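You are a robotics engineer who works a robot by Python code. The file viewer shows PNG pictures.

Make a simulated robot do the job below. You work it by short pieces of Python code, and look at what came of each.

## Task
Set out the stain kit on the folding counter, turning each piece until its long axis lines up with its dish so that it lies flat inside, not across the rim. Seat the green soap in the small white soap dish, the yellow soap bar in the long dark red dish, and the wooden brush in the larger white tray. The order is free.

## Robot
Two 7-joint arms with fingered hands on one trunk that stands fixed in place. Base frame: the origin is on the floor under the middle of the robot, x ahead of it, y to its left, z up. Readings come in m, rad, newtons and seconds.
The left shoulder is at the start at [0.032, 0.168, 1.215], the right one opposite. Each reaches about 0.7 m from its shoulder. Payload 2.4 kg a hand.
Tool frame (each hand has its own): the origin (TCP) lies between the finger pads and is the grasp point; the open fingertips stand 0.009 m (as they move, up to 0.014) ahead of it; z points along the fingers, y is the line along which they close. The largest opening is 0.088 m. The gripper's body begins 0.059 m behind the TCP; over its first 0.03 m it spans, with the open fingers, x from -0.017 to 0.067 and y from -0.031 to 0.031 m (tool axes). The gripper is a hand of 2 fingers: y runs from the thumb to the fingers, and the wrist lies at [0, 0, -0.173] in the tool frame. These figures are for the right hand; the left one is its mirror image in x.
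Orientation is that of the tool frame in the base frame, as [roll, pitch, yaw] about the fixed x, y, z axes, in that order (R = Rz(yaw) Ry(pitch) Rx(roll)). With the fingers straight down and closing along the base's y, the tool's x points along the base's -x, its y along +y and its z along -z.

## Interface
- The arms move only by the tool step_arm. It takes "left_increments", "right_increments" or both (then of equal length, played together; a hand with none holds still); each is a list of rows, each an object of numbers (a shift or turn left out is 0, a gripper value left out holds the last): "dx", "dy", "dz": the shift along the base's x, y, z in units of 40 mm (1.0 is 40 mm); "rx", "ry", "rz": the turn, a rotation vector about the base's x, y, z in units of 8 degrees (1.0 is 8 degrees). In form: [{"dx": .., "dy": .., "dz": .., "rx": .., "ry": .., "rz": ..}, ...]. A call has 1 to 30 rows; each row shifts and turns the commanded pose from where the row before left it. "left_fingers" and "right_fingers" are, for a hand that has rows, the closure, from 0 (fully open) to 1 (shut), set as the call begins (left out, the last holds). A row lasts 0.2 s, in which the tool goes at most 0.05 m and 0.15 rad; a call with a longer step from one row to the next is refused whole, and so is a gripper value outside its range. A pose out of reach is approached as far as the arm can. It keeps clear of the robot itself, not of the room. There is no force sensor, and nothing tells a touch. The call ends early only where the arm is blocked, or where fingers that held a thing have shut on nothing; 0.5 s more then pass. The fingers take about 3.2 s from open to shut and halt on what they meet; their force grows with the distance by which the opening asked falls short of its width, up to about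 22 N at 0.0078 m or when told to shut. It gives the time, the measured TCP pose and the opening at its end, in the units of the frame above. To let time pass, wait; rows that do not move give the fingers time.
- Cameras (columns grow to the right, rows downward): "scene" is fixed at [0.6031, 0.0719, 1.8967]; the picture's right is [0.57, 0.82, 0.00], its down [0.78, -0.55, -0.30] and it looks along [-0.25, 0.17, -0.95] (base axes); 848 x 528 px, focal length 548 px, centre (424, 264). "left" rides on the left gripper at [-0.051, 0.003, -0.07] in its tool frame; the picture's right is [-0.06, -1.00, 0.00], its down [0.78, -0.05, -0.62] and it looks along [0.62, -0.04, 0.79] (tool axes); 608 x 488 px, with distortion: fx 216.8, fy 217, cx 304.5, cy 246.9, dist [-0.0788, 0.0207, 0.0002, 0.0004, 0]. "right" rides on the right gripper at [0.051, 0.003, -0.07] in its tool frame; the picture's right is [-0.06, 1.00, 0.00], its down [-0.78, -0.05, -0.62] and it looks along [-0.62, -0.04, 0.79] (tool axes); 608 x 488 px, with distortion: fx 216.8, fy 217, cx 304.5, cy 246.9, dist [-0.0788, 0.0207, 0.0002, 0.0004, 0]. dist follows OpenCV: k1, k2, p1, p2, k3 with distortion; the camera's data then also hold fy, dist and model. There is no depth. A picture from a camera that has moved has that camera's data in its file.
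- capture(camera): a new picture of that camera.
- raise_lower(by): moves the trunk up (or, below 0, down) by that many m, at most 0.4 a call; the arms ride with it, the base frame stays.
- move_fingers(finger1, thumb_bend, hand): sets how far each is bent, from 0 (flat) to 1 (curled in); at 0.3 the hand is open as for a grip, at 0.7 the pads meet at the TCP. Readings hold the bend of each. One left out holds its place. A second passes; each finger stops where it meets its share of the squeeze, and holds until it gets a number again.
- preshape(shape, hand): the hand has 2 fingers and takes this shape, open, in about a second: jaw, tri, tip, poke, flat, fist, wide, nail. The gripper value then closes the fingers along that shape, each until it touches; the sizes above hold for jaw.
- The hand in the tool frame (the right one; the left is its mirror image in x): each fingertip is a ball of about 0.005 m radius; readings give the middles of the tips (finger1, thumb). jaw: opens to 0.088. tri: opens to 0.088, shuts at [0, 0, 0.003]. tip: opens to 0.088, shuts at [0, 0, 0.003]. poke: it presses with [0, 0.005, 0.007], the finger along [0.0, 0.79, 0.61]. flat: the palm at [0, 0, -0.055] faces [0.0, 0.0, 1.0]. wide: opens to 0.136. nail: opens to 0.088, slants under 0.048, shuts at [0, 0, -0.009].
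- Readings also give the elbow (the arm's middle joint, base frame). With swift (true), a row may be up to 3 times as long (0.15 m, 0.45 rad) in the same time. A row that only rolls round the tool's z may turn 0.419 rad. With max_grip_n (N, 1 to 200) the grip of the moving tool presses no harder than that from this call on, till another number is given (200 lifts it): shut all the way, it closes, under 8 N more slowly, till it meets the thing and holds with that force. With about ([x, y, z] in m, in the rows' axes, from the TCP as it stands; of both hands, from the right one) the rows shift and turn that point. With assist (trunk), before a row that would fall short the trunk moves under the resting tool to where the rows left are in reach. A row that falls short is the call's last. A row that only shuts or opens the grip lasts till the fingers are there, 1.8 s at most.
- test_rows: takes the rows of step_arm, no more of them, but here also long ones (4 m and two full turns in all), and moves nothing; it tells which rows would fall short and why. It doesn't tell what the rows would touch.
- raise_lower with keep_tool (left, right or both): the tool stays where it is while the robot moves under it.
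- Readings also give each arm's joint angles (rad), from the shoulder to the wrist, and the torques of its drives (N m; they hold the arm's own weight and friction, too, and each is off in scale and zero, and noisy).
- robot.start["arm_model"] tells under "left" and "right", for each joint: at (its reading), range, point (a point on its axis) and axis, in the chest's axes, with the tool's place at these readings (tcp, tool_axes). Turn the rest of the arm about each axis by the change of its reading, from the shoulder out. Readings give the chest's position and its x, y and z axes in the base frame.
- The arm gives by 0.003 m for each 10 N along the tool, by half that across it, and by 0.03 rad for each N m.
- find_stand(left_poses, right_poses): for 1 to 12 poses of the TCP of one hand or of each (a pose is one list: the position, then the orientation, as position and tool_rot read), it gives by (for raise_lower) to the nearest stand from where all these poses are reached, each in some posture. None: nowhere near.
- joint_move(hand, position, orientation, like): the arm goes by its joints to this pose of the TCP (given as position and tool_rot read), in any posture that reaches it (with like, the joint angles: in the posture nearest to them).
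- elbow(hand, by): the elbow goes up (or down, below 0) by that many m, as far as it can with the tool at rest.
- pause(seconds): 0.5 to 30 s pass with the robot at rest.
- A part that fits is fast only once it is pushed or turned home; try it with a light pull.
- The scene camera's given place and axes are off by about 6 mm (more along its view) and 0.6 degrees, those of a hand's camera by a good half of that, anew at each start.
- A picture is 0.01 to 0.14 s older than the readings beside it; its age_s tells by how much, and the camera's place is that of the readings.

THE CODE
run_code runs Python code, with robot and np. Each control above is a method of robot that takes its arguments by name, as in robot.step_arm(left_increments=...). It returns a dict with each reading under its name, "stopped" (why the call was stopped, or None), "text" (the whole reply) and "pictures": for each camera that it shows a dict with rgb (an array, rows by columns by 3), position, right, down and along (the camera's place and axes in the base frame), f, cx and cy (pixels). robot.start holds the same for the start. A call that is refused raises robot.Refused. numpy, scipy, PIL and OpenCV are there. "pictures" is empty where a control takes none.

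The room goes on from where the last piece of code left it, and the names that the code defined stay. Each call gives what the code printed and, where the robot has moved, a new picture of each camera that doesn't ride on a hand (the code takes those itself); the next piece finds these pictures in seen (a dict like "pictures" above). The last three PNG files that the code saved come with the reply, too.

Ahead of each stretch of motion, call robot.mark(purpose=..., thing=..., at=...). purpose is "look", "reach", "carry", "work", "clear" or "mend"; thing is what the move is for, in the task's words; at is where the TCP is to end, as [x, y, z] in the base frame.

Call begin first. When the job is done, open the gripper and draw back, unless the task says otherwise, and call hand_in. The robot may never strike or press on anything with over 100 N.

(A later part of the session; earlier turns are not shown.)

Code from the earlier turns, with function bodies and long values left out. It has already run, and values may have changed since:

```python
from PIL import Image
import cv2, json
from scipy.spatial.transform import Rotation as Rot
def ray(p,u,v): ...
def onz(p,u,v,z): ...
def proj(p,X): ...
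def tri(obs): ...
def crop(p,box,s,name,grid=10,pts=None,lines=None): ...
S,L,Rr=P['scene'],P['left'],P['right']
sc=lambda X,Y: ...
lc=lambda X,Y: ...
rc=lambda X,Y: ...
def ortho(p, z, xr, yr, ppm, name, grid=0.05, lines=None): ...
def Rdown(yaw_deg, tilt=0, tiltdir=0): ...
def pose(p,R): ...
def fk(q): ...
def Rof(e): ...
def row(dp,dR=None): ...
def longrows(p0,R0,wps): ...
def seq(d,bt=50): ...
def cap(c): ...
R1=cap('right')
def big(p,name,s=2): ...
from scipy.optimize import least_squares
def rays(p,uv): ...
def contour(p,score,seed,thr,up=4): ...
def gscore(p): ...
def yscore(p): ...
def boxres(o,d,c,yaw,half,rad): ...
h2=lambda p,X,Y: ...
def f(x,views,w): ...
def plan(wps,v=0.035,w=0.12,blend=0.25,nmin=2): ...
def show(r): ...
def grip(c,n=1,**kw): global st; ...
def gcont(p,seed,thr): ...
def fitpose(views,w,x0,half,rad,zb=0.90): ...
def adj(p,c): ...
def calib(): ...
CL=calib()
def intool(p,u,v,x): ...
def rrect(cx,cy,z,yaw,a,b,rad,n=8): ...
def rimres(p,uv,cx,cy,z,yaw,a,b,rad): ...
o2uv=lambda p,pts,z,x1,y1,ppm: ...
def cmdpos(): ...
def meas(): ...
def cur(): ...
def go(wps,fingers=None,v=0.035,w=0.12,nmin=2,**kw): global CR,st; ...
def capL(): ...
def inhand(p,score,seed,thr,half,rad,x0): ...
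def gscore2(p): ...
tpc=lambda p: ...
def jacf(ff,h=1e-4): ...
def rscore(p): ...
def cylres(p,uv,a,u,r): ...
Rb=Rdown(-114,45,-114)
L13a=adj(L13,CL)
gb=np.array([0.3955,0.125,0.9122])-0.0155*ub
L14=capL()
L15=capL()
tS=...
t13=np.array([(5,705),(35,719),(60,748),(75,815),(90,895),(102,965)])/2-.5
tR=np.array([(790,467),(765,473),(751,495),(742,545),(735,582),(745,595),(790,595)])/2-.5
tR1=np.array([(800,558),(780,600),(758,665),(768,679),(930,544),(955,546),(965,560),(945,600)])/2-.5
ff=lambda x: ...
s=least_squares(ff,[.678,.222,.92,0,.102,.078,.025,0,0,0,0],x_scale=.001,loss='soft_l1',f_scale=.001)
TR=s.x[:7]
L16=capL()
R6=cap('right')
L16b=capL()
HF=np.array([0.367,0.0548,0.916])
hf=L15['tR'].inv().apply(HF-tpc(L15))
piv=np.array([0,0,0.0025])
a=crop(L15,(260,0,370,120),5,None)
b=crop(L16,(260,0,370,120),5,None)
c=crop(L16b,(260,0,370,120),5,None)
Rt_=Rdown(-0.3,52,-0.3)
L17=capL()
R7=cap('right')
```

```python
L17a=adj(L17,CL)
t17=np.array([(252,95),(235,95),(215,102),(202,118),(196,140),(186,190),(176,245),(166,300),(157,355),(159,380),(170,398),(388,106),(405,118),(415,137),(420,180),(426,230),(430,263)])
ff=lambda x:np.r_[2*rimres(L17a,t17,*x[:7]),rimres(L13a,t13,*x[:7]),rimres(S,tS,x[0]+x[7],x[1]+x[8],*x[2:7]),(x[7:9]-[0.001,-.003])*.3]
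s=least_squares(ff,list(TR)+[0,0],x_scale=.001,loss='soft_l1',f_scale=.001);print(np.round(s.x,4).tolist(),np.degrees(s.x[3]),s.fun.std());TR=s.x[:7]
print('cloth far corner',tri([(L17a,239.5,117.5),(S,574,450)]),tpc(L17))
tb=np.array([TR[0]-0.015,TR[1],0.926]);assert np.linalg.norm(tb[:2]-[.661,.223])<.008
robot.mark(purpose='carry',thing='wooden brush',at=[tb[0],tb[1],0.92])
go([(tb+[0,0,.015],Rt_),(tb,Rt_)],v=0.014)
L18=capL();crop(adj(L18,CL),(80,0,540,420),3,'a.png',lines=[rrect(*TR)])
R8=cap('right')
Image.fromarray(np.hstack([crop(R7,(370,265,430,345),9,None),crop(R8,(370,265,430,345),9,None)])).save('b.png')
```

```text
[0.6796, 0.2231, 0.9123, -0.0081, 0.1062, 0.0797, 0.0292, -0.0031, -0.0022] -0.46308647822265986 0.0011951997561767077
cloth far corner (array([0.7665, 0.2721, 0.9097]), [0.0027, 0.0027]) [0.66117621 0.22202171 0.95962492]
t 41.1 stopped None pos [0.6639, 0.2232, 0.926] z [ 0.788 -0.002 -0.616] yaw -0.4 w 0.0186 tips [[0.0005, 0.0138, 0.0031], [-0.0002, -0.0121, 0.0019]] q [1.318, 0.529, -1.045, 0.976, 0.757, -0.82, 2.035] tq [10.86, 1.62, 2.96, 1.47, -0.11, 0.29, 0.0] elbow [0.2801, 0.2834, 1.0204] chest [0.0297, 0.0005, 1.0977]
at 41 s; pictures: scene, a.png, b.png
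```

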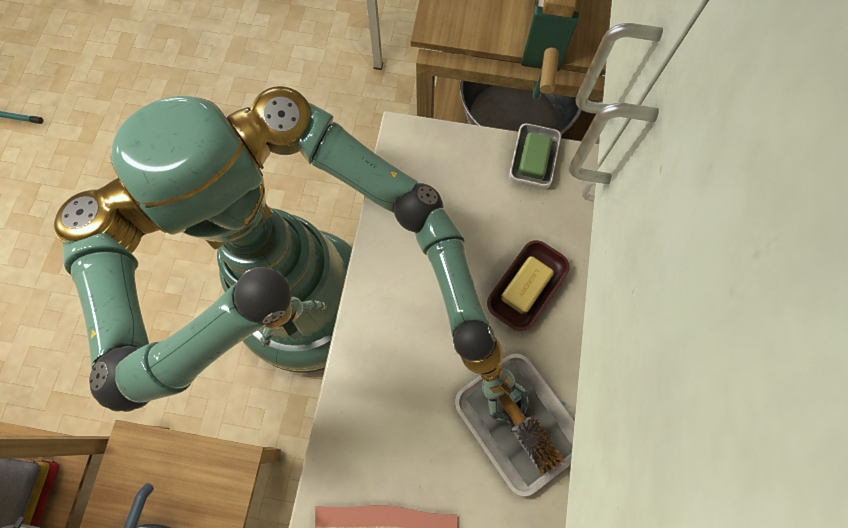

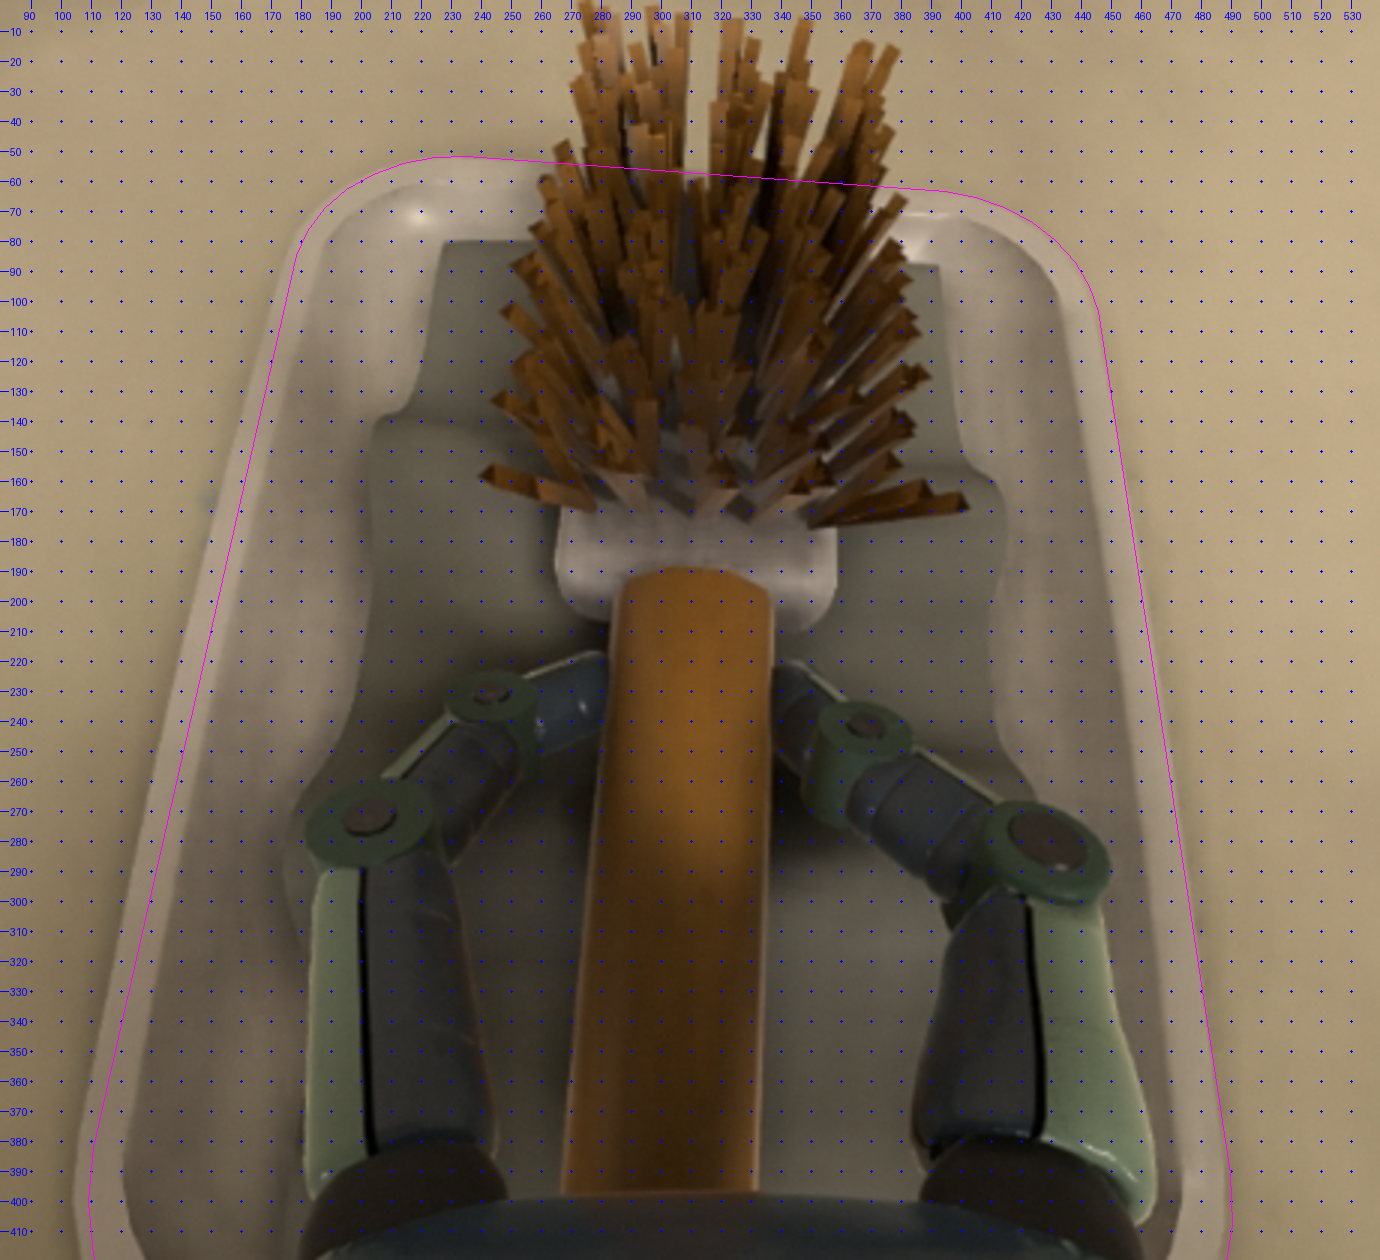

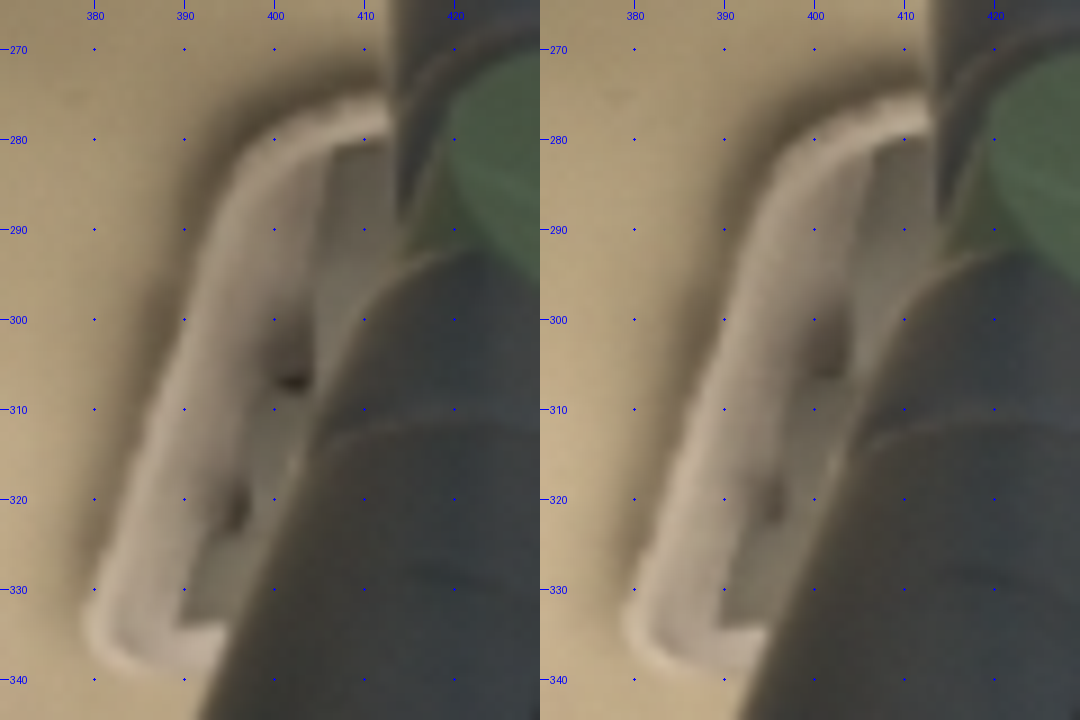

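```python
print('cloth corner',tri([(L17a,239.5,117.5),(adj(L18,CL),227.5,80)]))
def flow(p,q,box):
    a=cv2.cvtColor(p['rgb'],cv2.COLOR_RGB2GRAY);b=cv2.cvtColor(q['rgb'],cv2.COLOR_RGB2GRAY)
    x0,y0,x1,y1=box;m=min(y0,30)
    T=cv2.resize(a[y0:y1,x0:x1],None,fx=4,fy=4,interpolation=cv2.INTER_CUBIC);I=cv2.resize(b[y0-m:y1+m,x0-m:x1+m],None,fx=4,fy=4,interpolation=cv2.INTER_CUBIC)
    _,v,_,l=cv2.minMaxLoc(cv2.matchTemplate(I,T,cv2.TM_CCOEFF_NORMED));return l[0]/4-m,l[1]/4-m,round(v,2)
BX=[(290,25,360,60),(275,178,345,205)]
print([flow(L17,L18,b) for b in BX])
go([((tb[0],tb[1],0.921),Rt_)],v=0.01)
L19=capL();print([flow(L18,L19,b) for b in BX]);crop(adj(L19,CL),(80,0,540,420),3,'a.png',lines=[rrect(*TR)])
R9=cap('right')
Image.fromarray(np.hstack([crop(R8,(370,265,430,345),9,None),crop(R9,(370,265,430,345),9,None)])).save('b.png')
```

```text
cloth corner (array([0.7691, 0.2762, 0.9069]), [0.0004, 0.0004])
[(0.0, -0.75, 0.99), (0.25, 0.0, 0.97)]
t 41.9 stopped None pos [0.6643, 0.2225, 0.9212] z [ 0.788 -0.002 -0.616] yaw -0.4 w 0.0186 tips [[0.0005, 0.0138, 0.0031], [-0.0002, -0.0121, 0.0019]] q [1.311, 0.524, -1.045, 0.963, 0.756, -0.806, 2.032] tq [10.81, 0.99, 2.89, 1.26, -0.14, 0.32, 0.0] elbow [0.2787, 0.2802, 1.025] chest [0.0297, 0.0004, 1.0977]
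[(0.0, 0.25, 0.96), (0.0, 0.0, 1.0)]
at 42 s; pictures: scene, a.png, b.png
```

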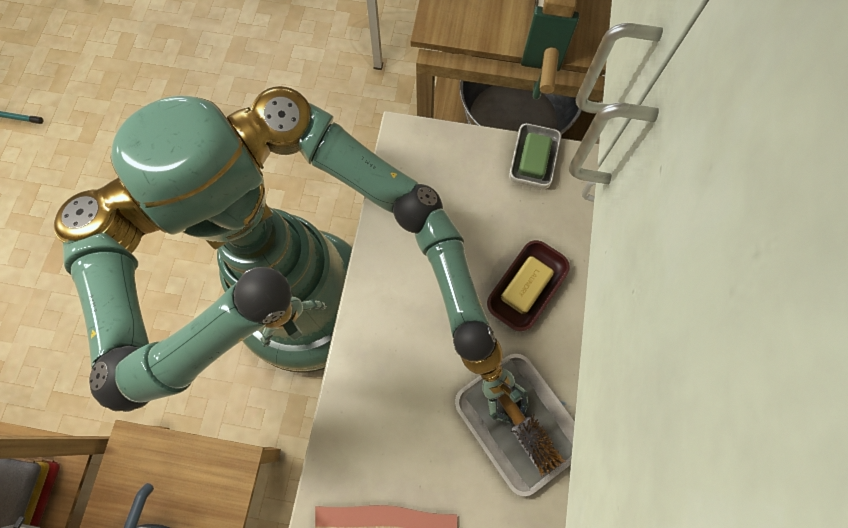

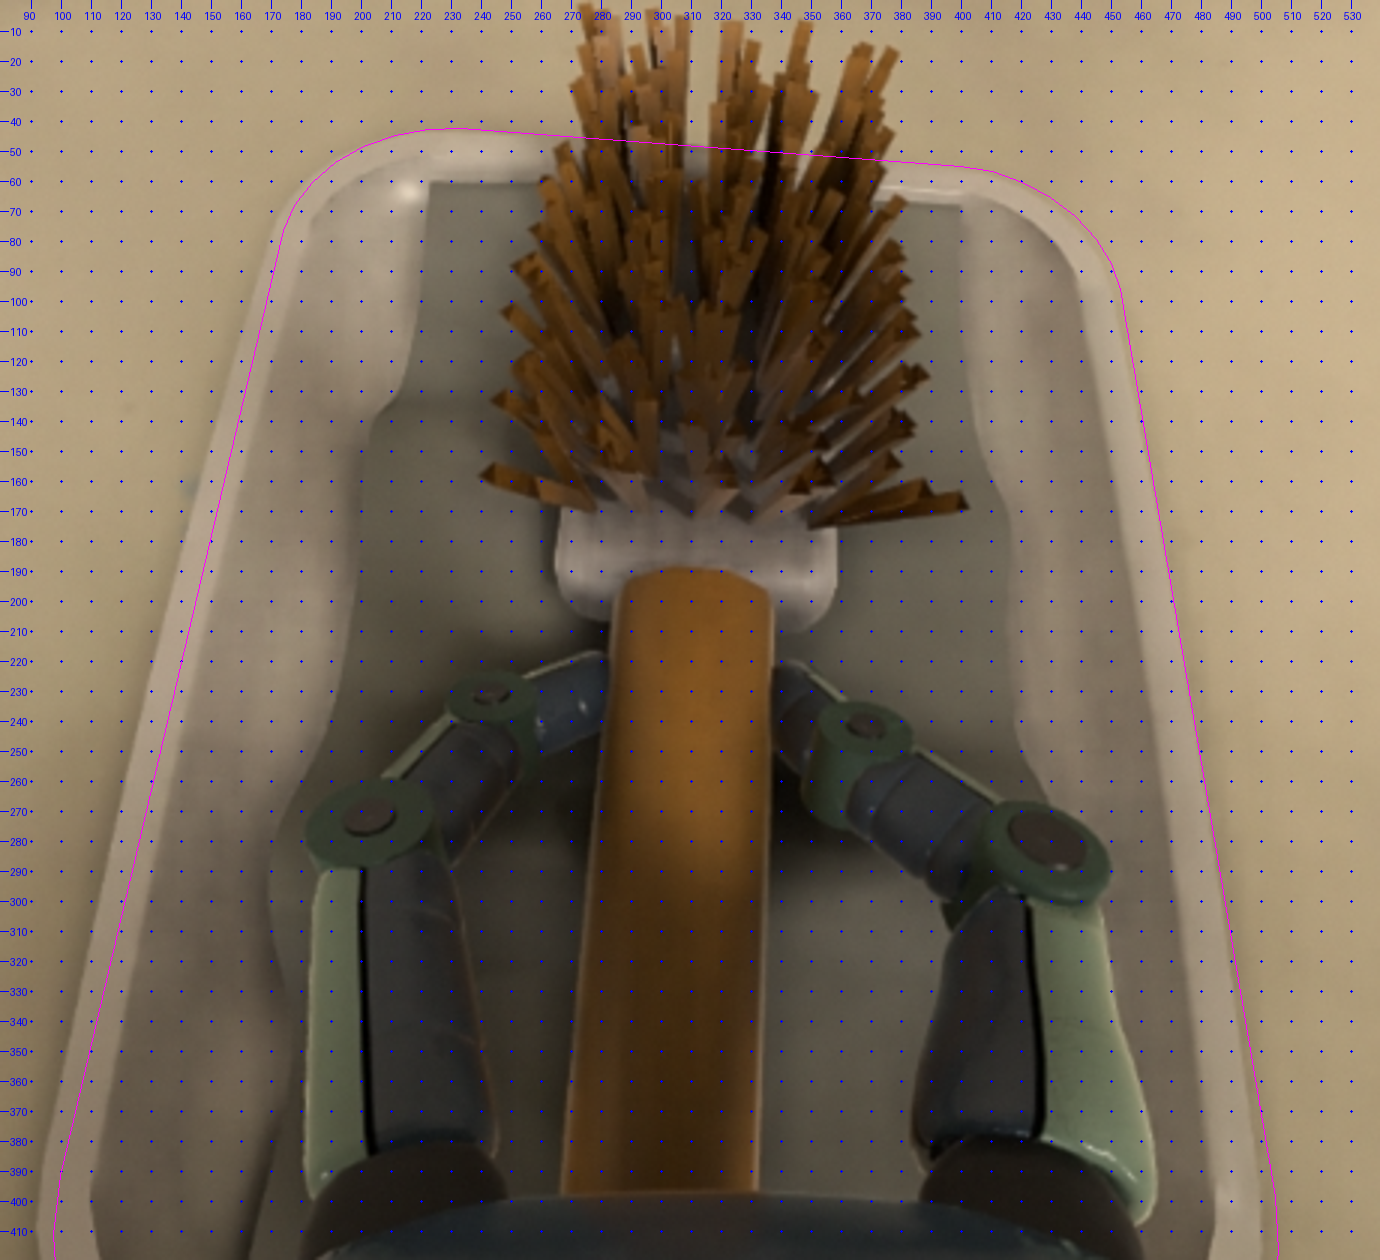

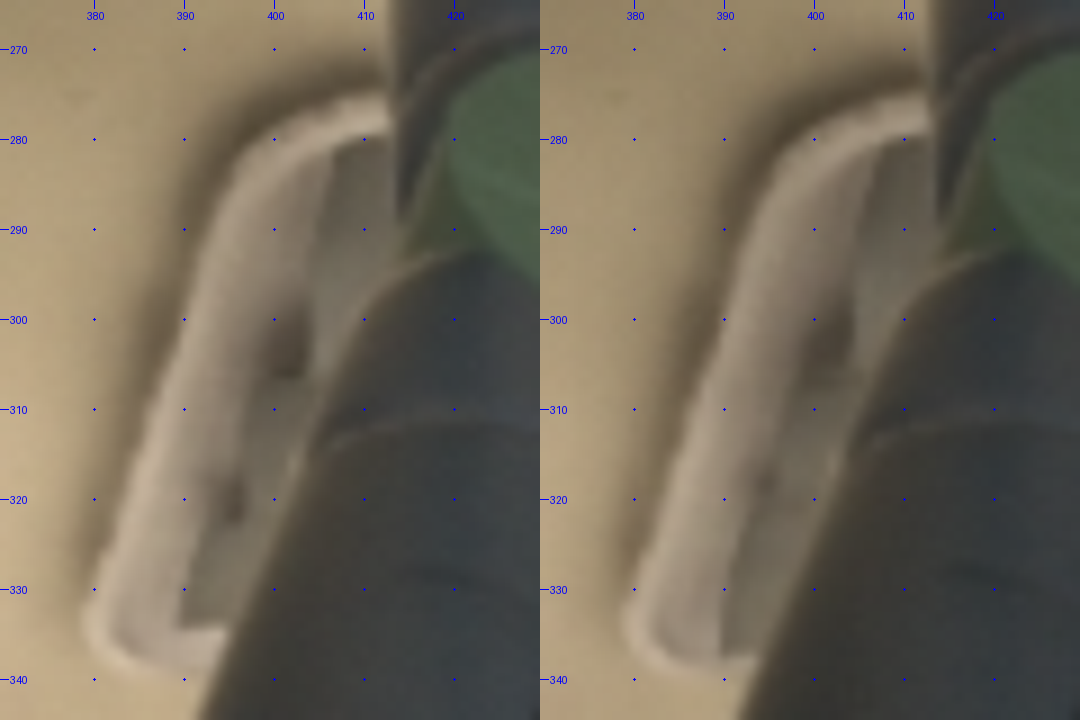

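```python
go([((tb[0],tb[1],0.918),Rt_)],v=0.01,nmin=1)
L20=capL();print([flow(L19,L20,b) for b in BX])
robot.mark(purpose='clear',thing='wooden brush',at=[0.47,0.22,1.06])
grip(0.55)
L21=capL();print([flow(L20,L21,b) for b in BX]);crop(adj(L21,CL),(80,0,540,420),3,'a.png',lines=[rrect(*TR)])
```

```text
t 42.6 stopped None pos [0.6654, 0.2223, 0.9188] z [ 0.788 -0.002 -0.616] yaw -0.4 w 0.0186 tips [[0.0005, 0.0138, 0.0031], [-0.0002, -0.0121, 0.0019]] q [1.306, 0.52, -1.045, 0.96, 0.752, -0.799, 2.033] tq [10.78, 1.13, 2.95, 1.17, -0.14, 0.32, -0.02] elbow [0.2806, 0.282, 1.0211] chest [0.0297, 0.0004, 1.0977]
[(0.25, -1.25, 0.98), (0.0, 0.0, 1.0)]
t 43.8 stopped None pos [0.6653, 0.2223, 0.919] z [ 0.79  -0.004 -0.614] yaw -0.6 w 0.0399 tips [[0.0002, 0.0246, 0.0029], [0.0001, -0.0243, 0.0027]] q [1.306, 0.52, -1.045, 0.96, 0.752, -0.799, 2.033] tq [10.69, 1.24, 2.72, 1.27, -0.06, 0.22, -0.04] elbow [0.2806, 0.282, 1.0211] chest [0.0296, 0.0004, 1.0977]
[(-2.5, 4.25, 0.96), (0.5, 3.75, 0.95)]
at 44 s; pictures: scene, a.png
```

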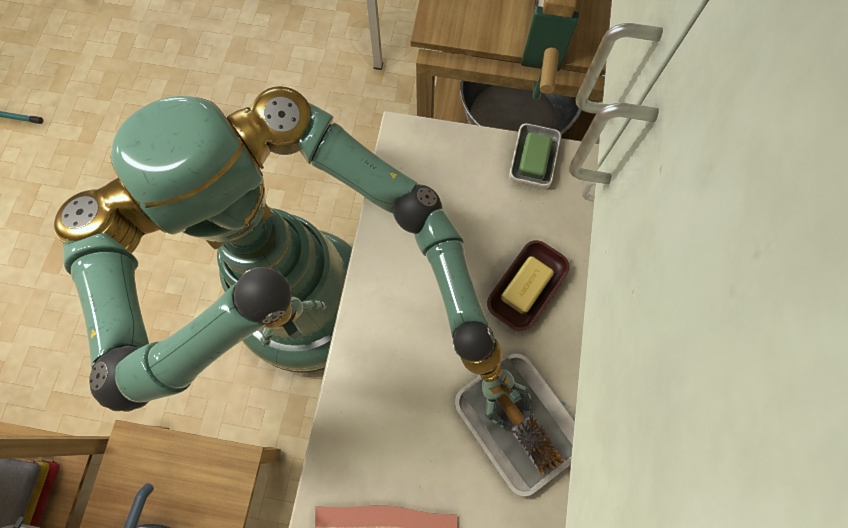

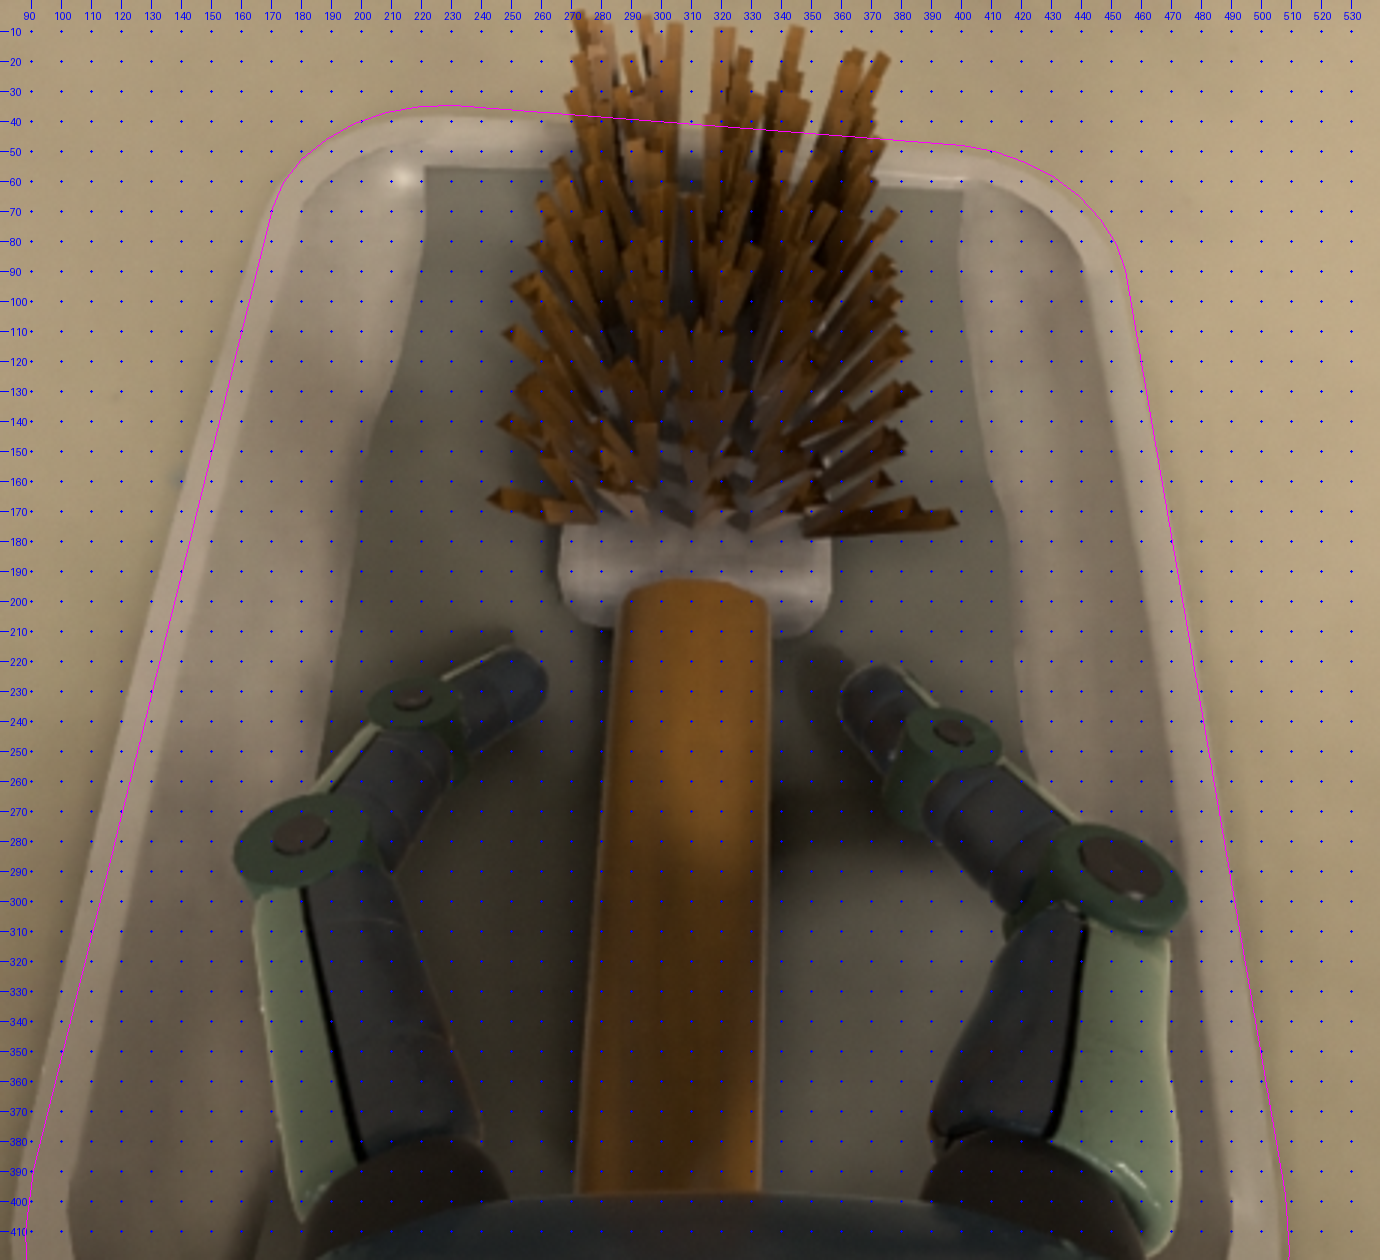

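```python
robot.mark(purpose='clear',thing='wooden brush',at=[0.50,0.22,1.05])
go([((0.645,0.2225,0.955),Rt_),((0.50,0.22,1.05),Rdown(0,45,0))],fingers=0.0,v=0.035)
L22=capL();S4=cap('scene');big(L22,'a.png')
ortho(S4,0.92,(0.2,0.82),(0.08,0.68),1900,'b.png')
L22a=adj(L22,CL);crop(L22a,(200,20,420,220),5,'c.png')
```

```text
t 46.3 stopped None pos [0.5001, 0.2198, 1.0513] z [ 0.712 -0.001 -0.702] yaw -0.2 w 0.0863 tips [[-0.0003, 0.0487, 0.0028], [0.0007, -0.0503, 0.0036]] q [1.412, 0.983, -0.93, 1.937, 0.979, -1.48, 2.368] tq [7.29, 1.17, 3.48, 0.05, -0.14, 0.17, -0.05] elbow [0.2128, 0.3798, 1.0677] chest [0.0298, 0.0015, 1.0975]
at 46 s; pictures: scene, a.png, b.png, c.png
```

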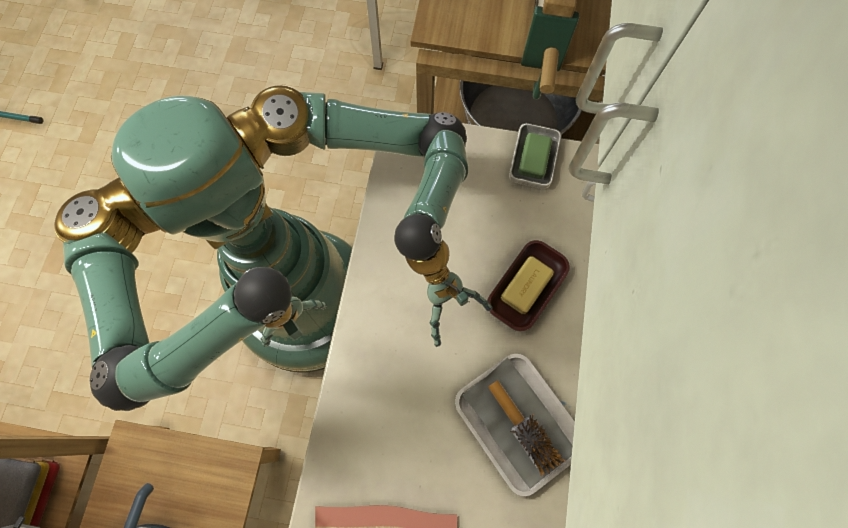

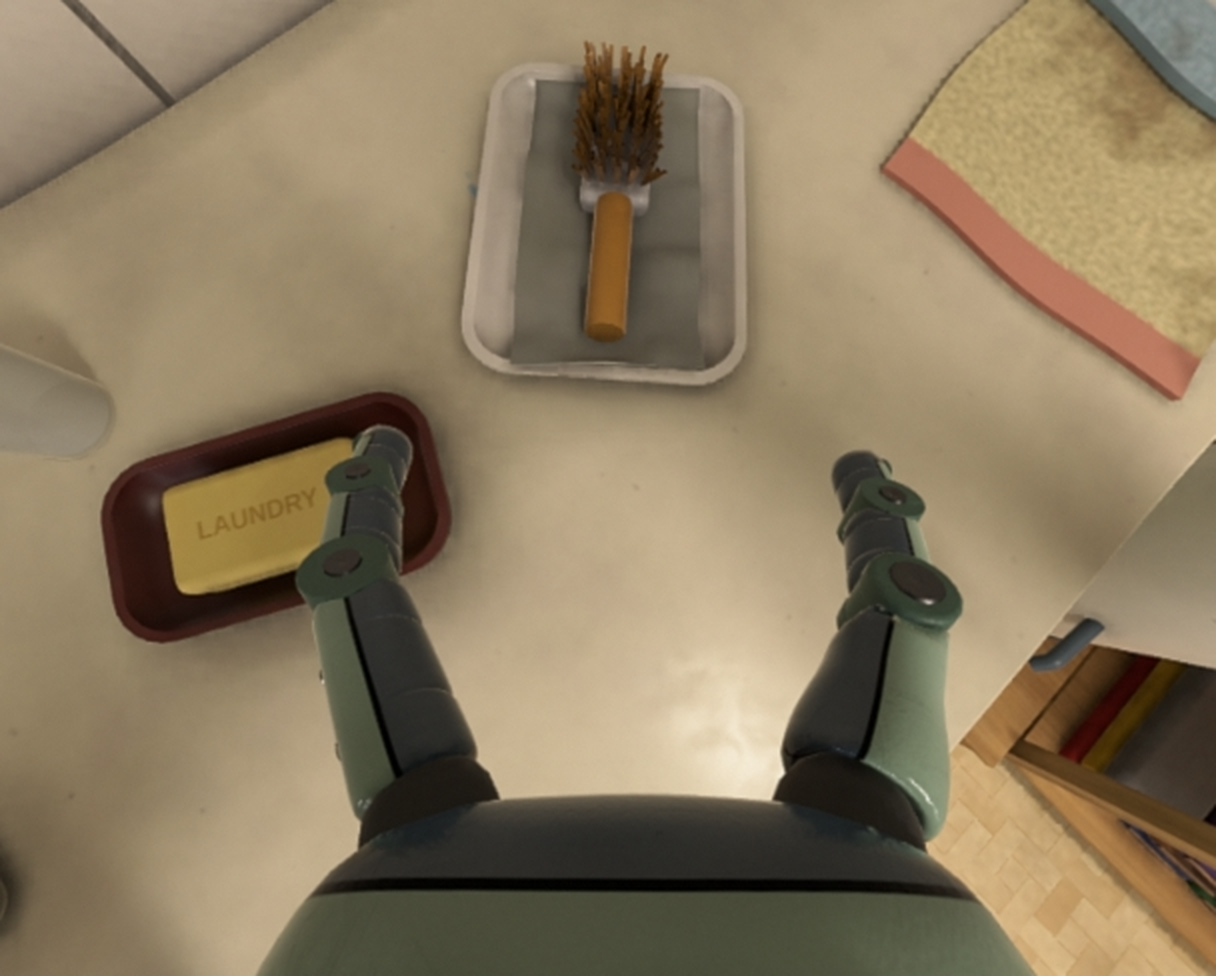

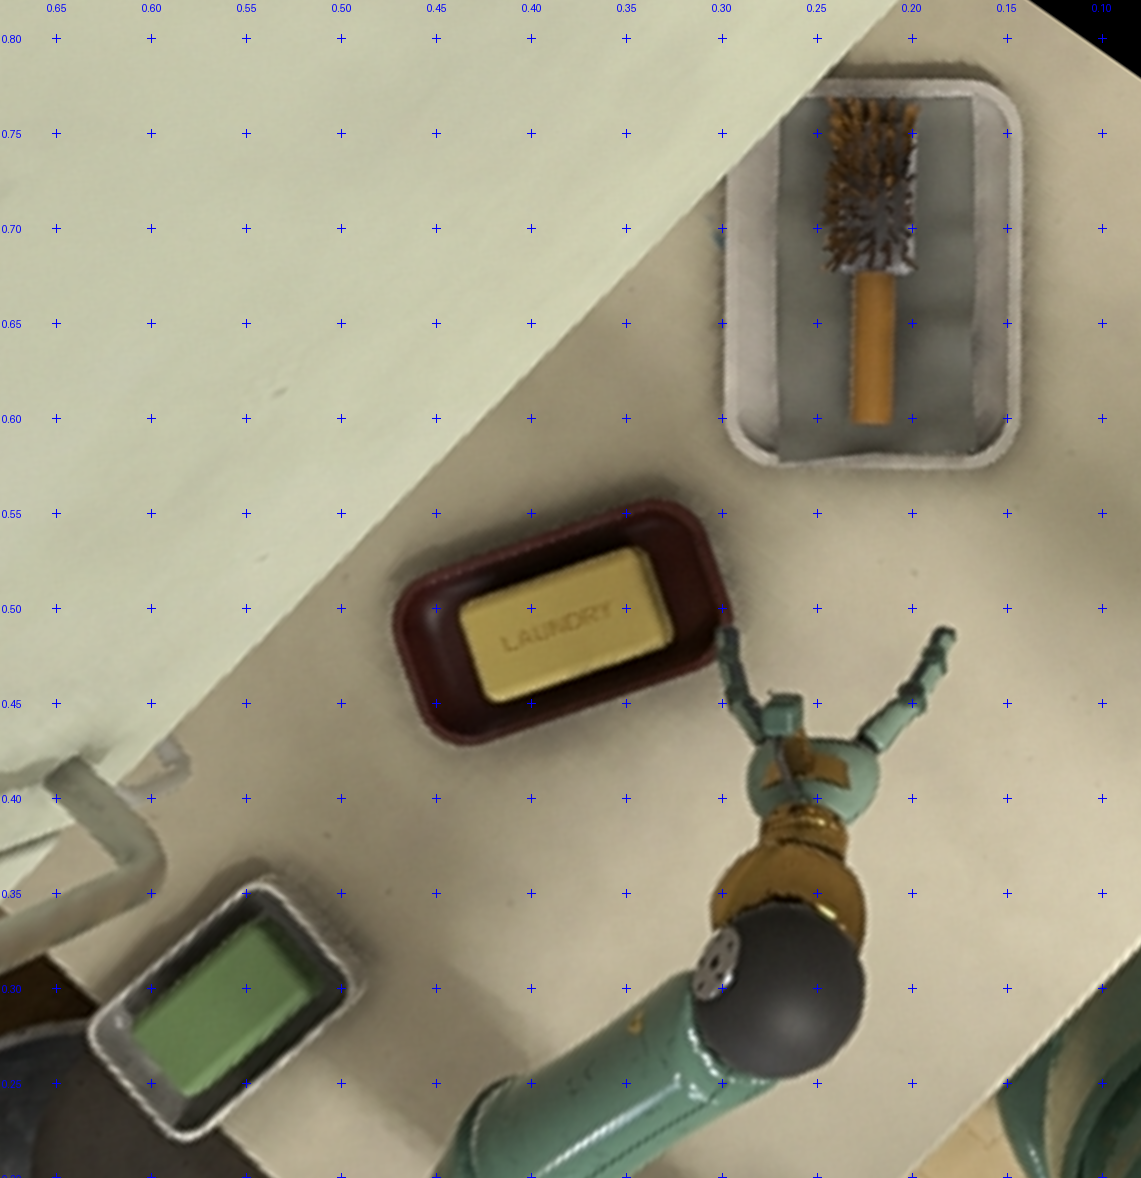

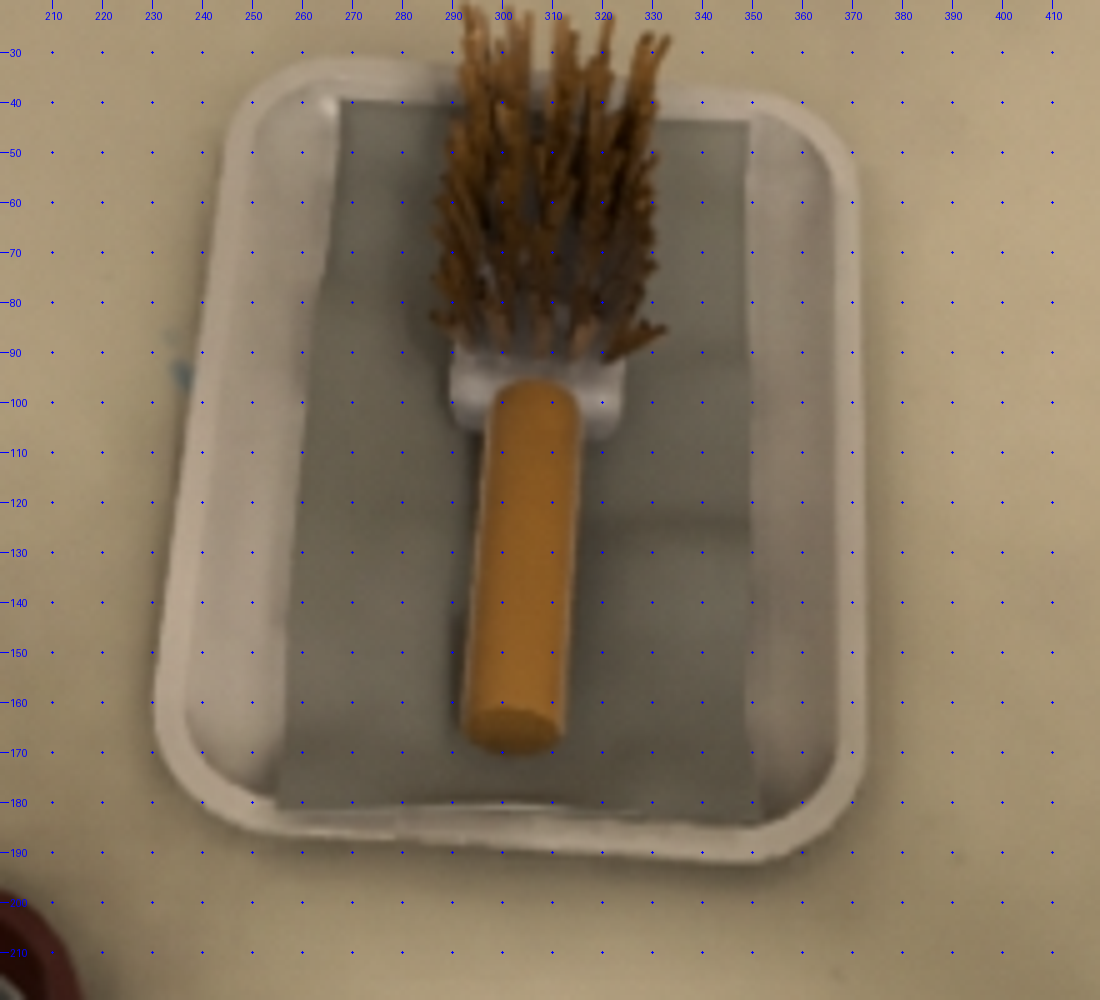

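Request:
hand_in()

```text
Handed in.
```

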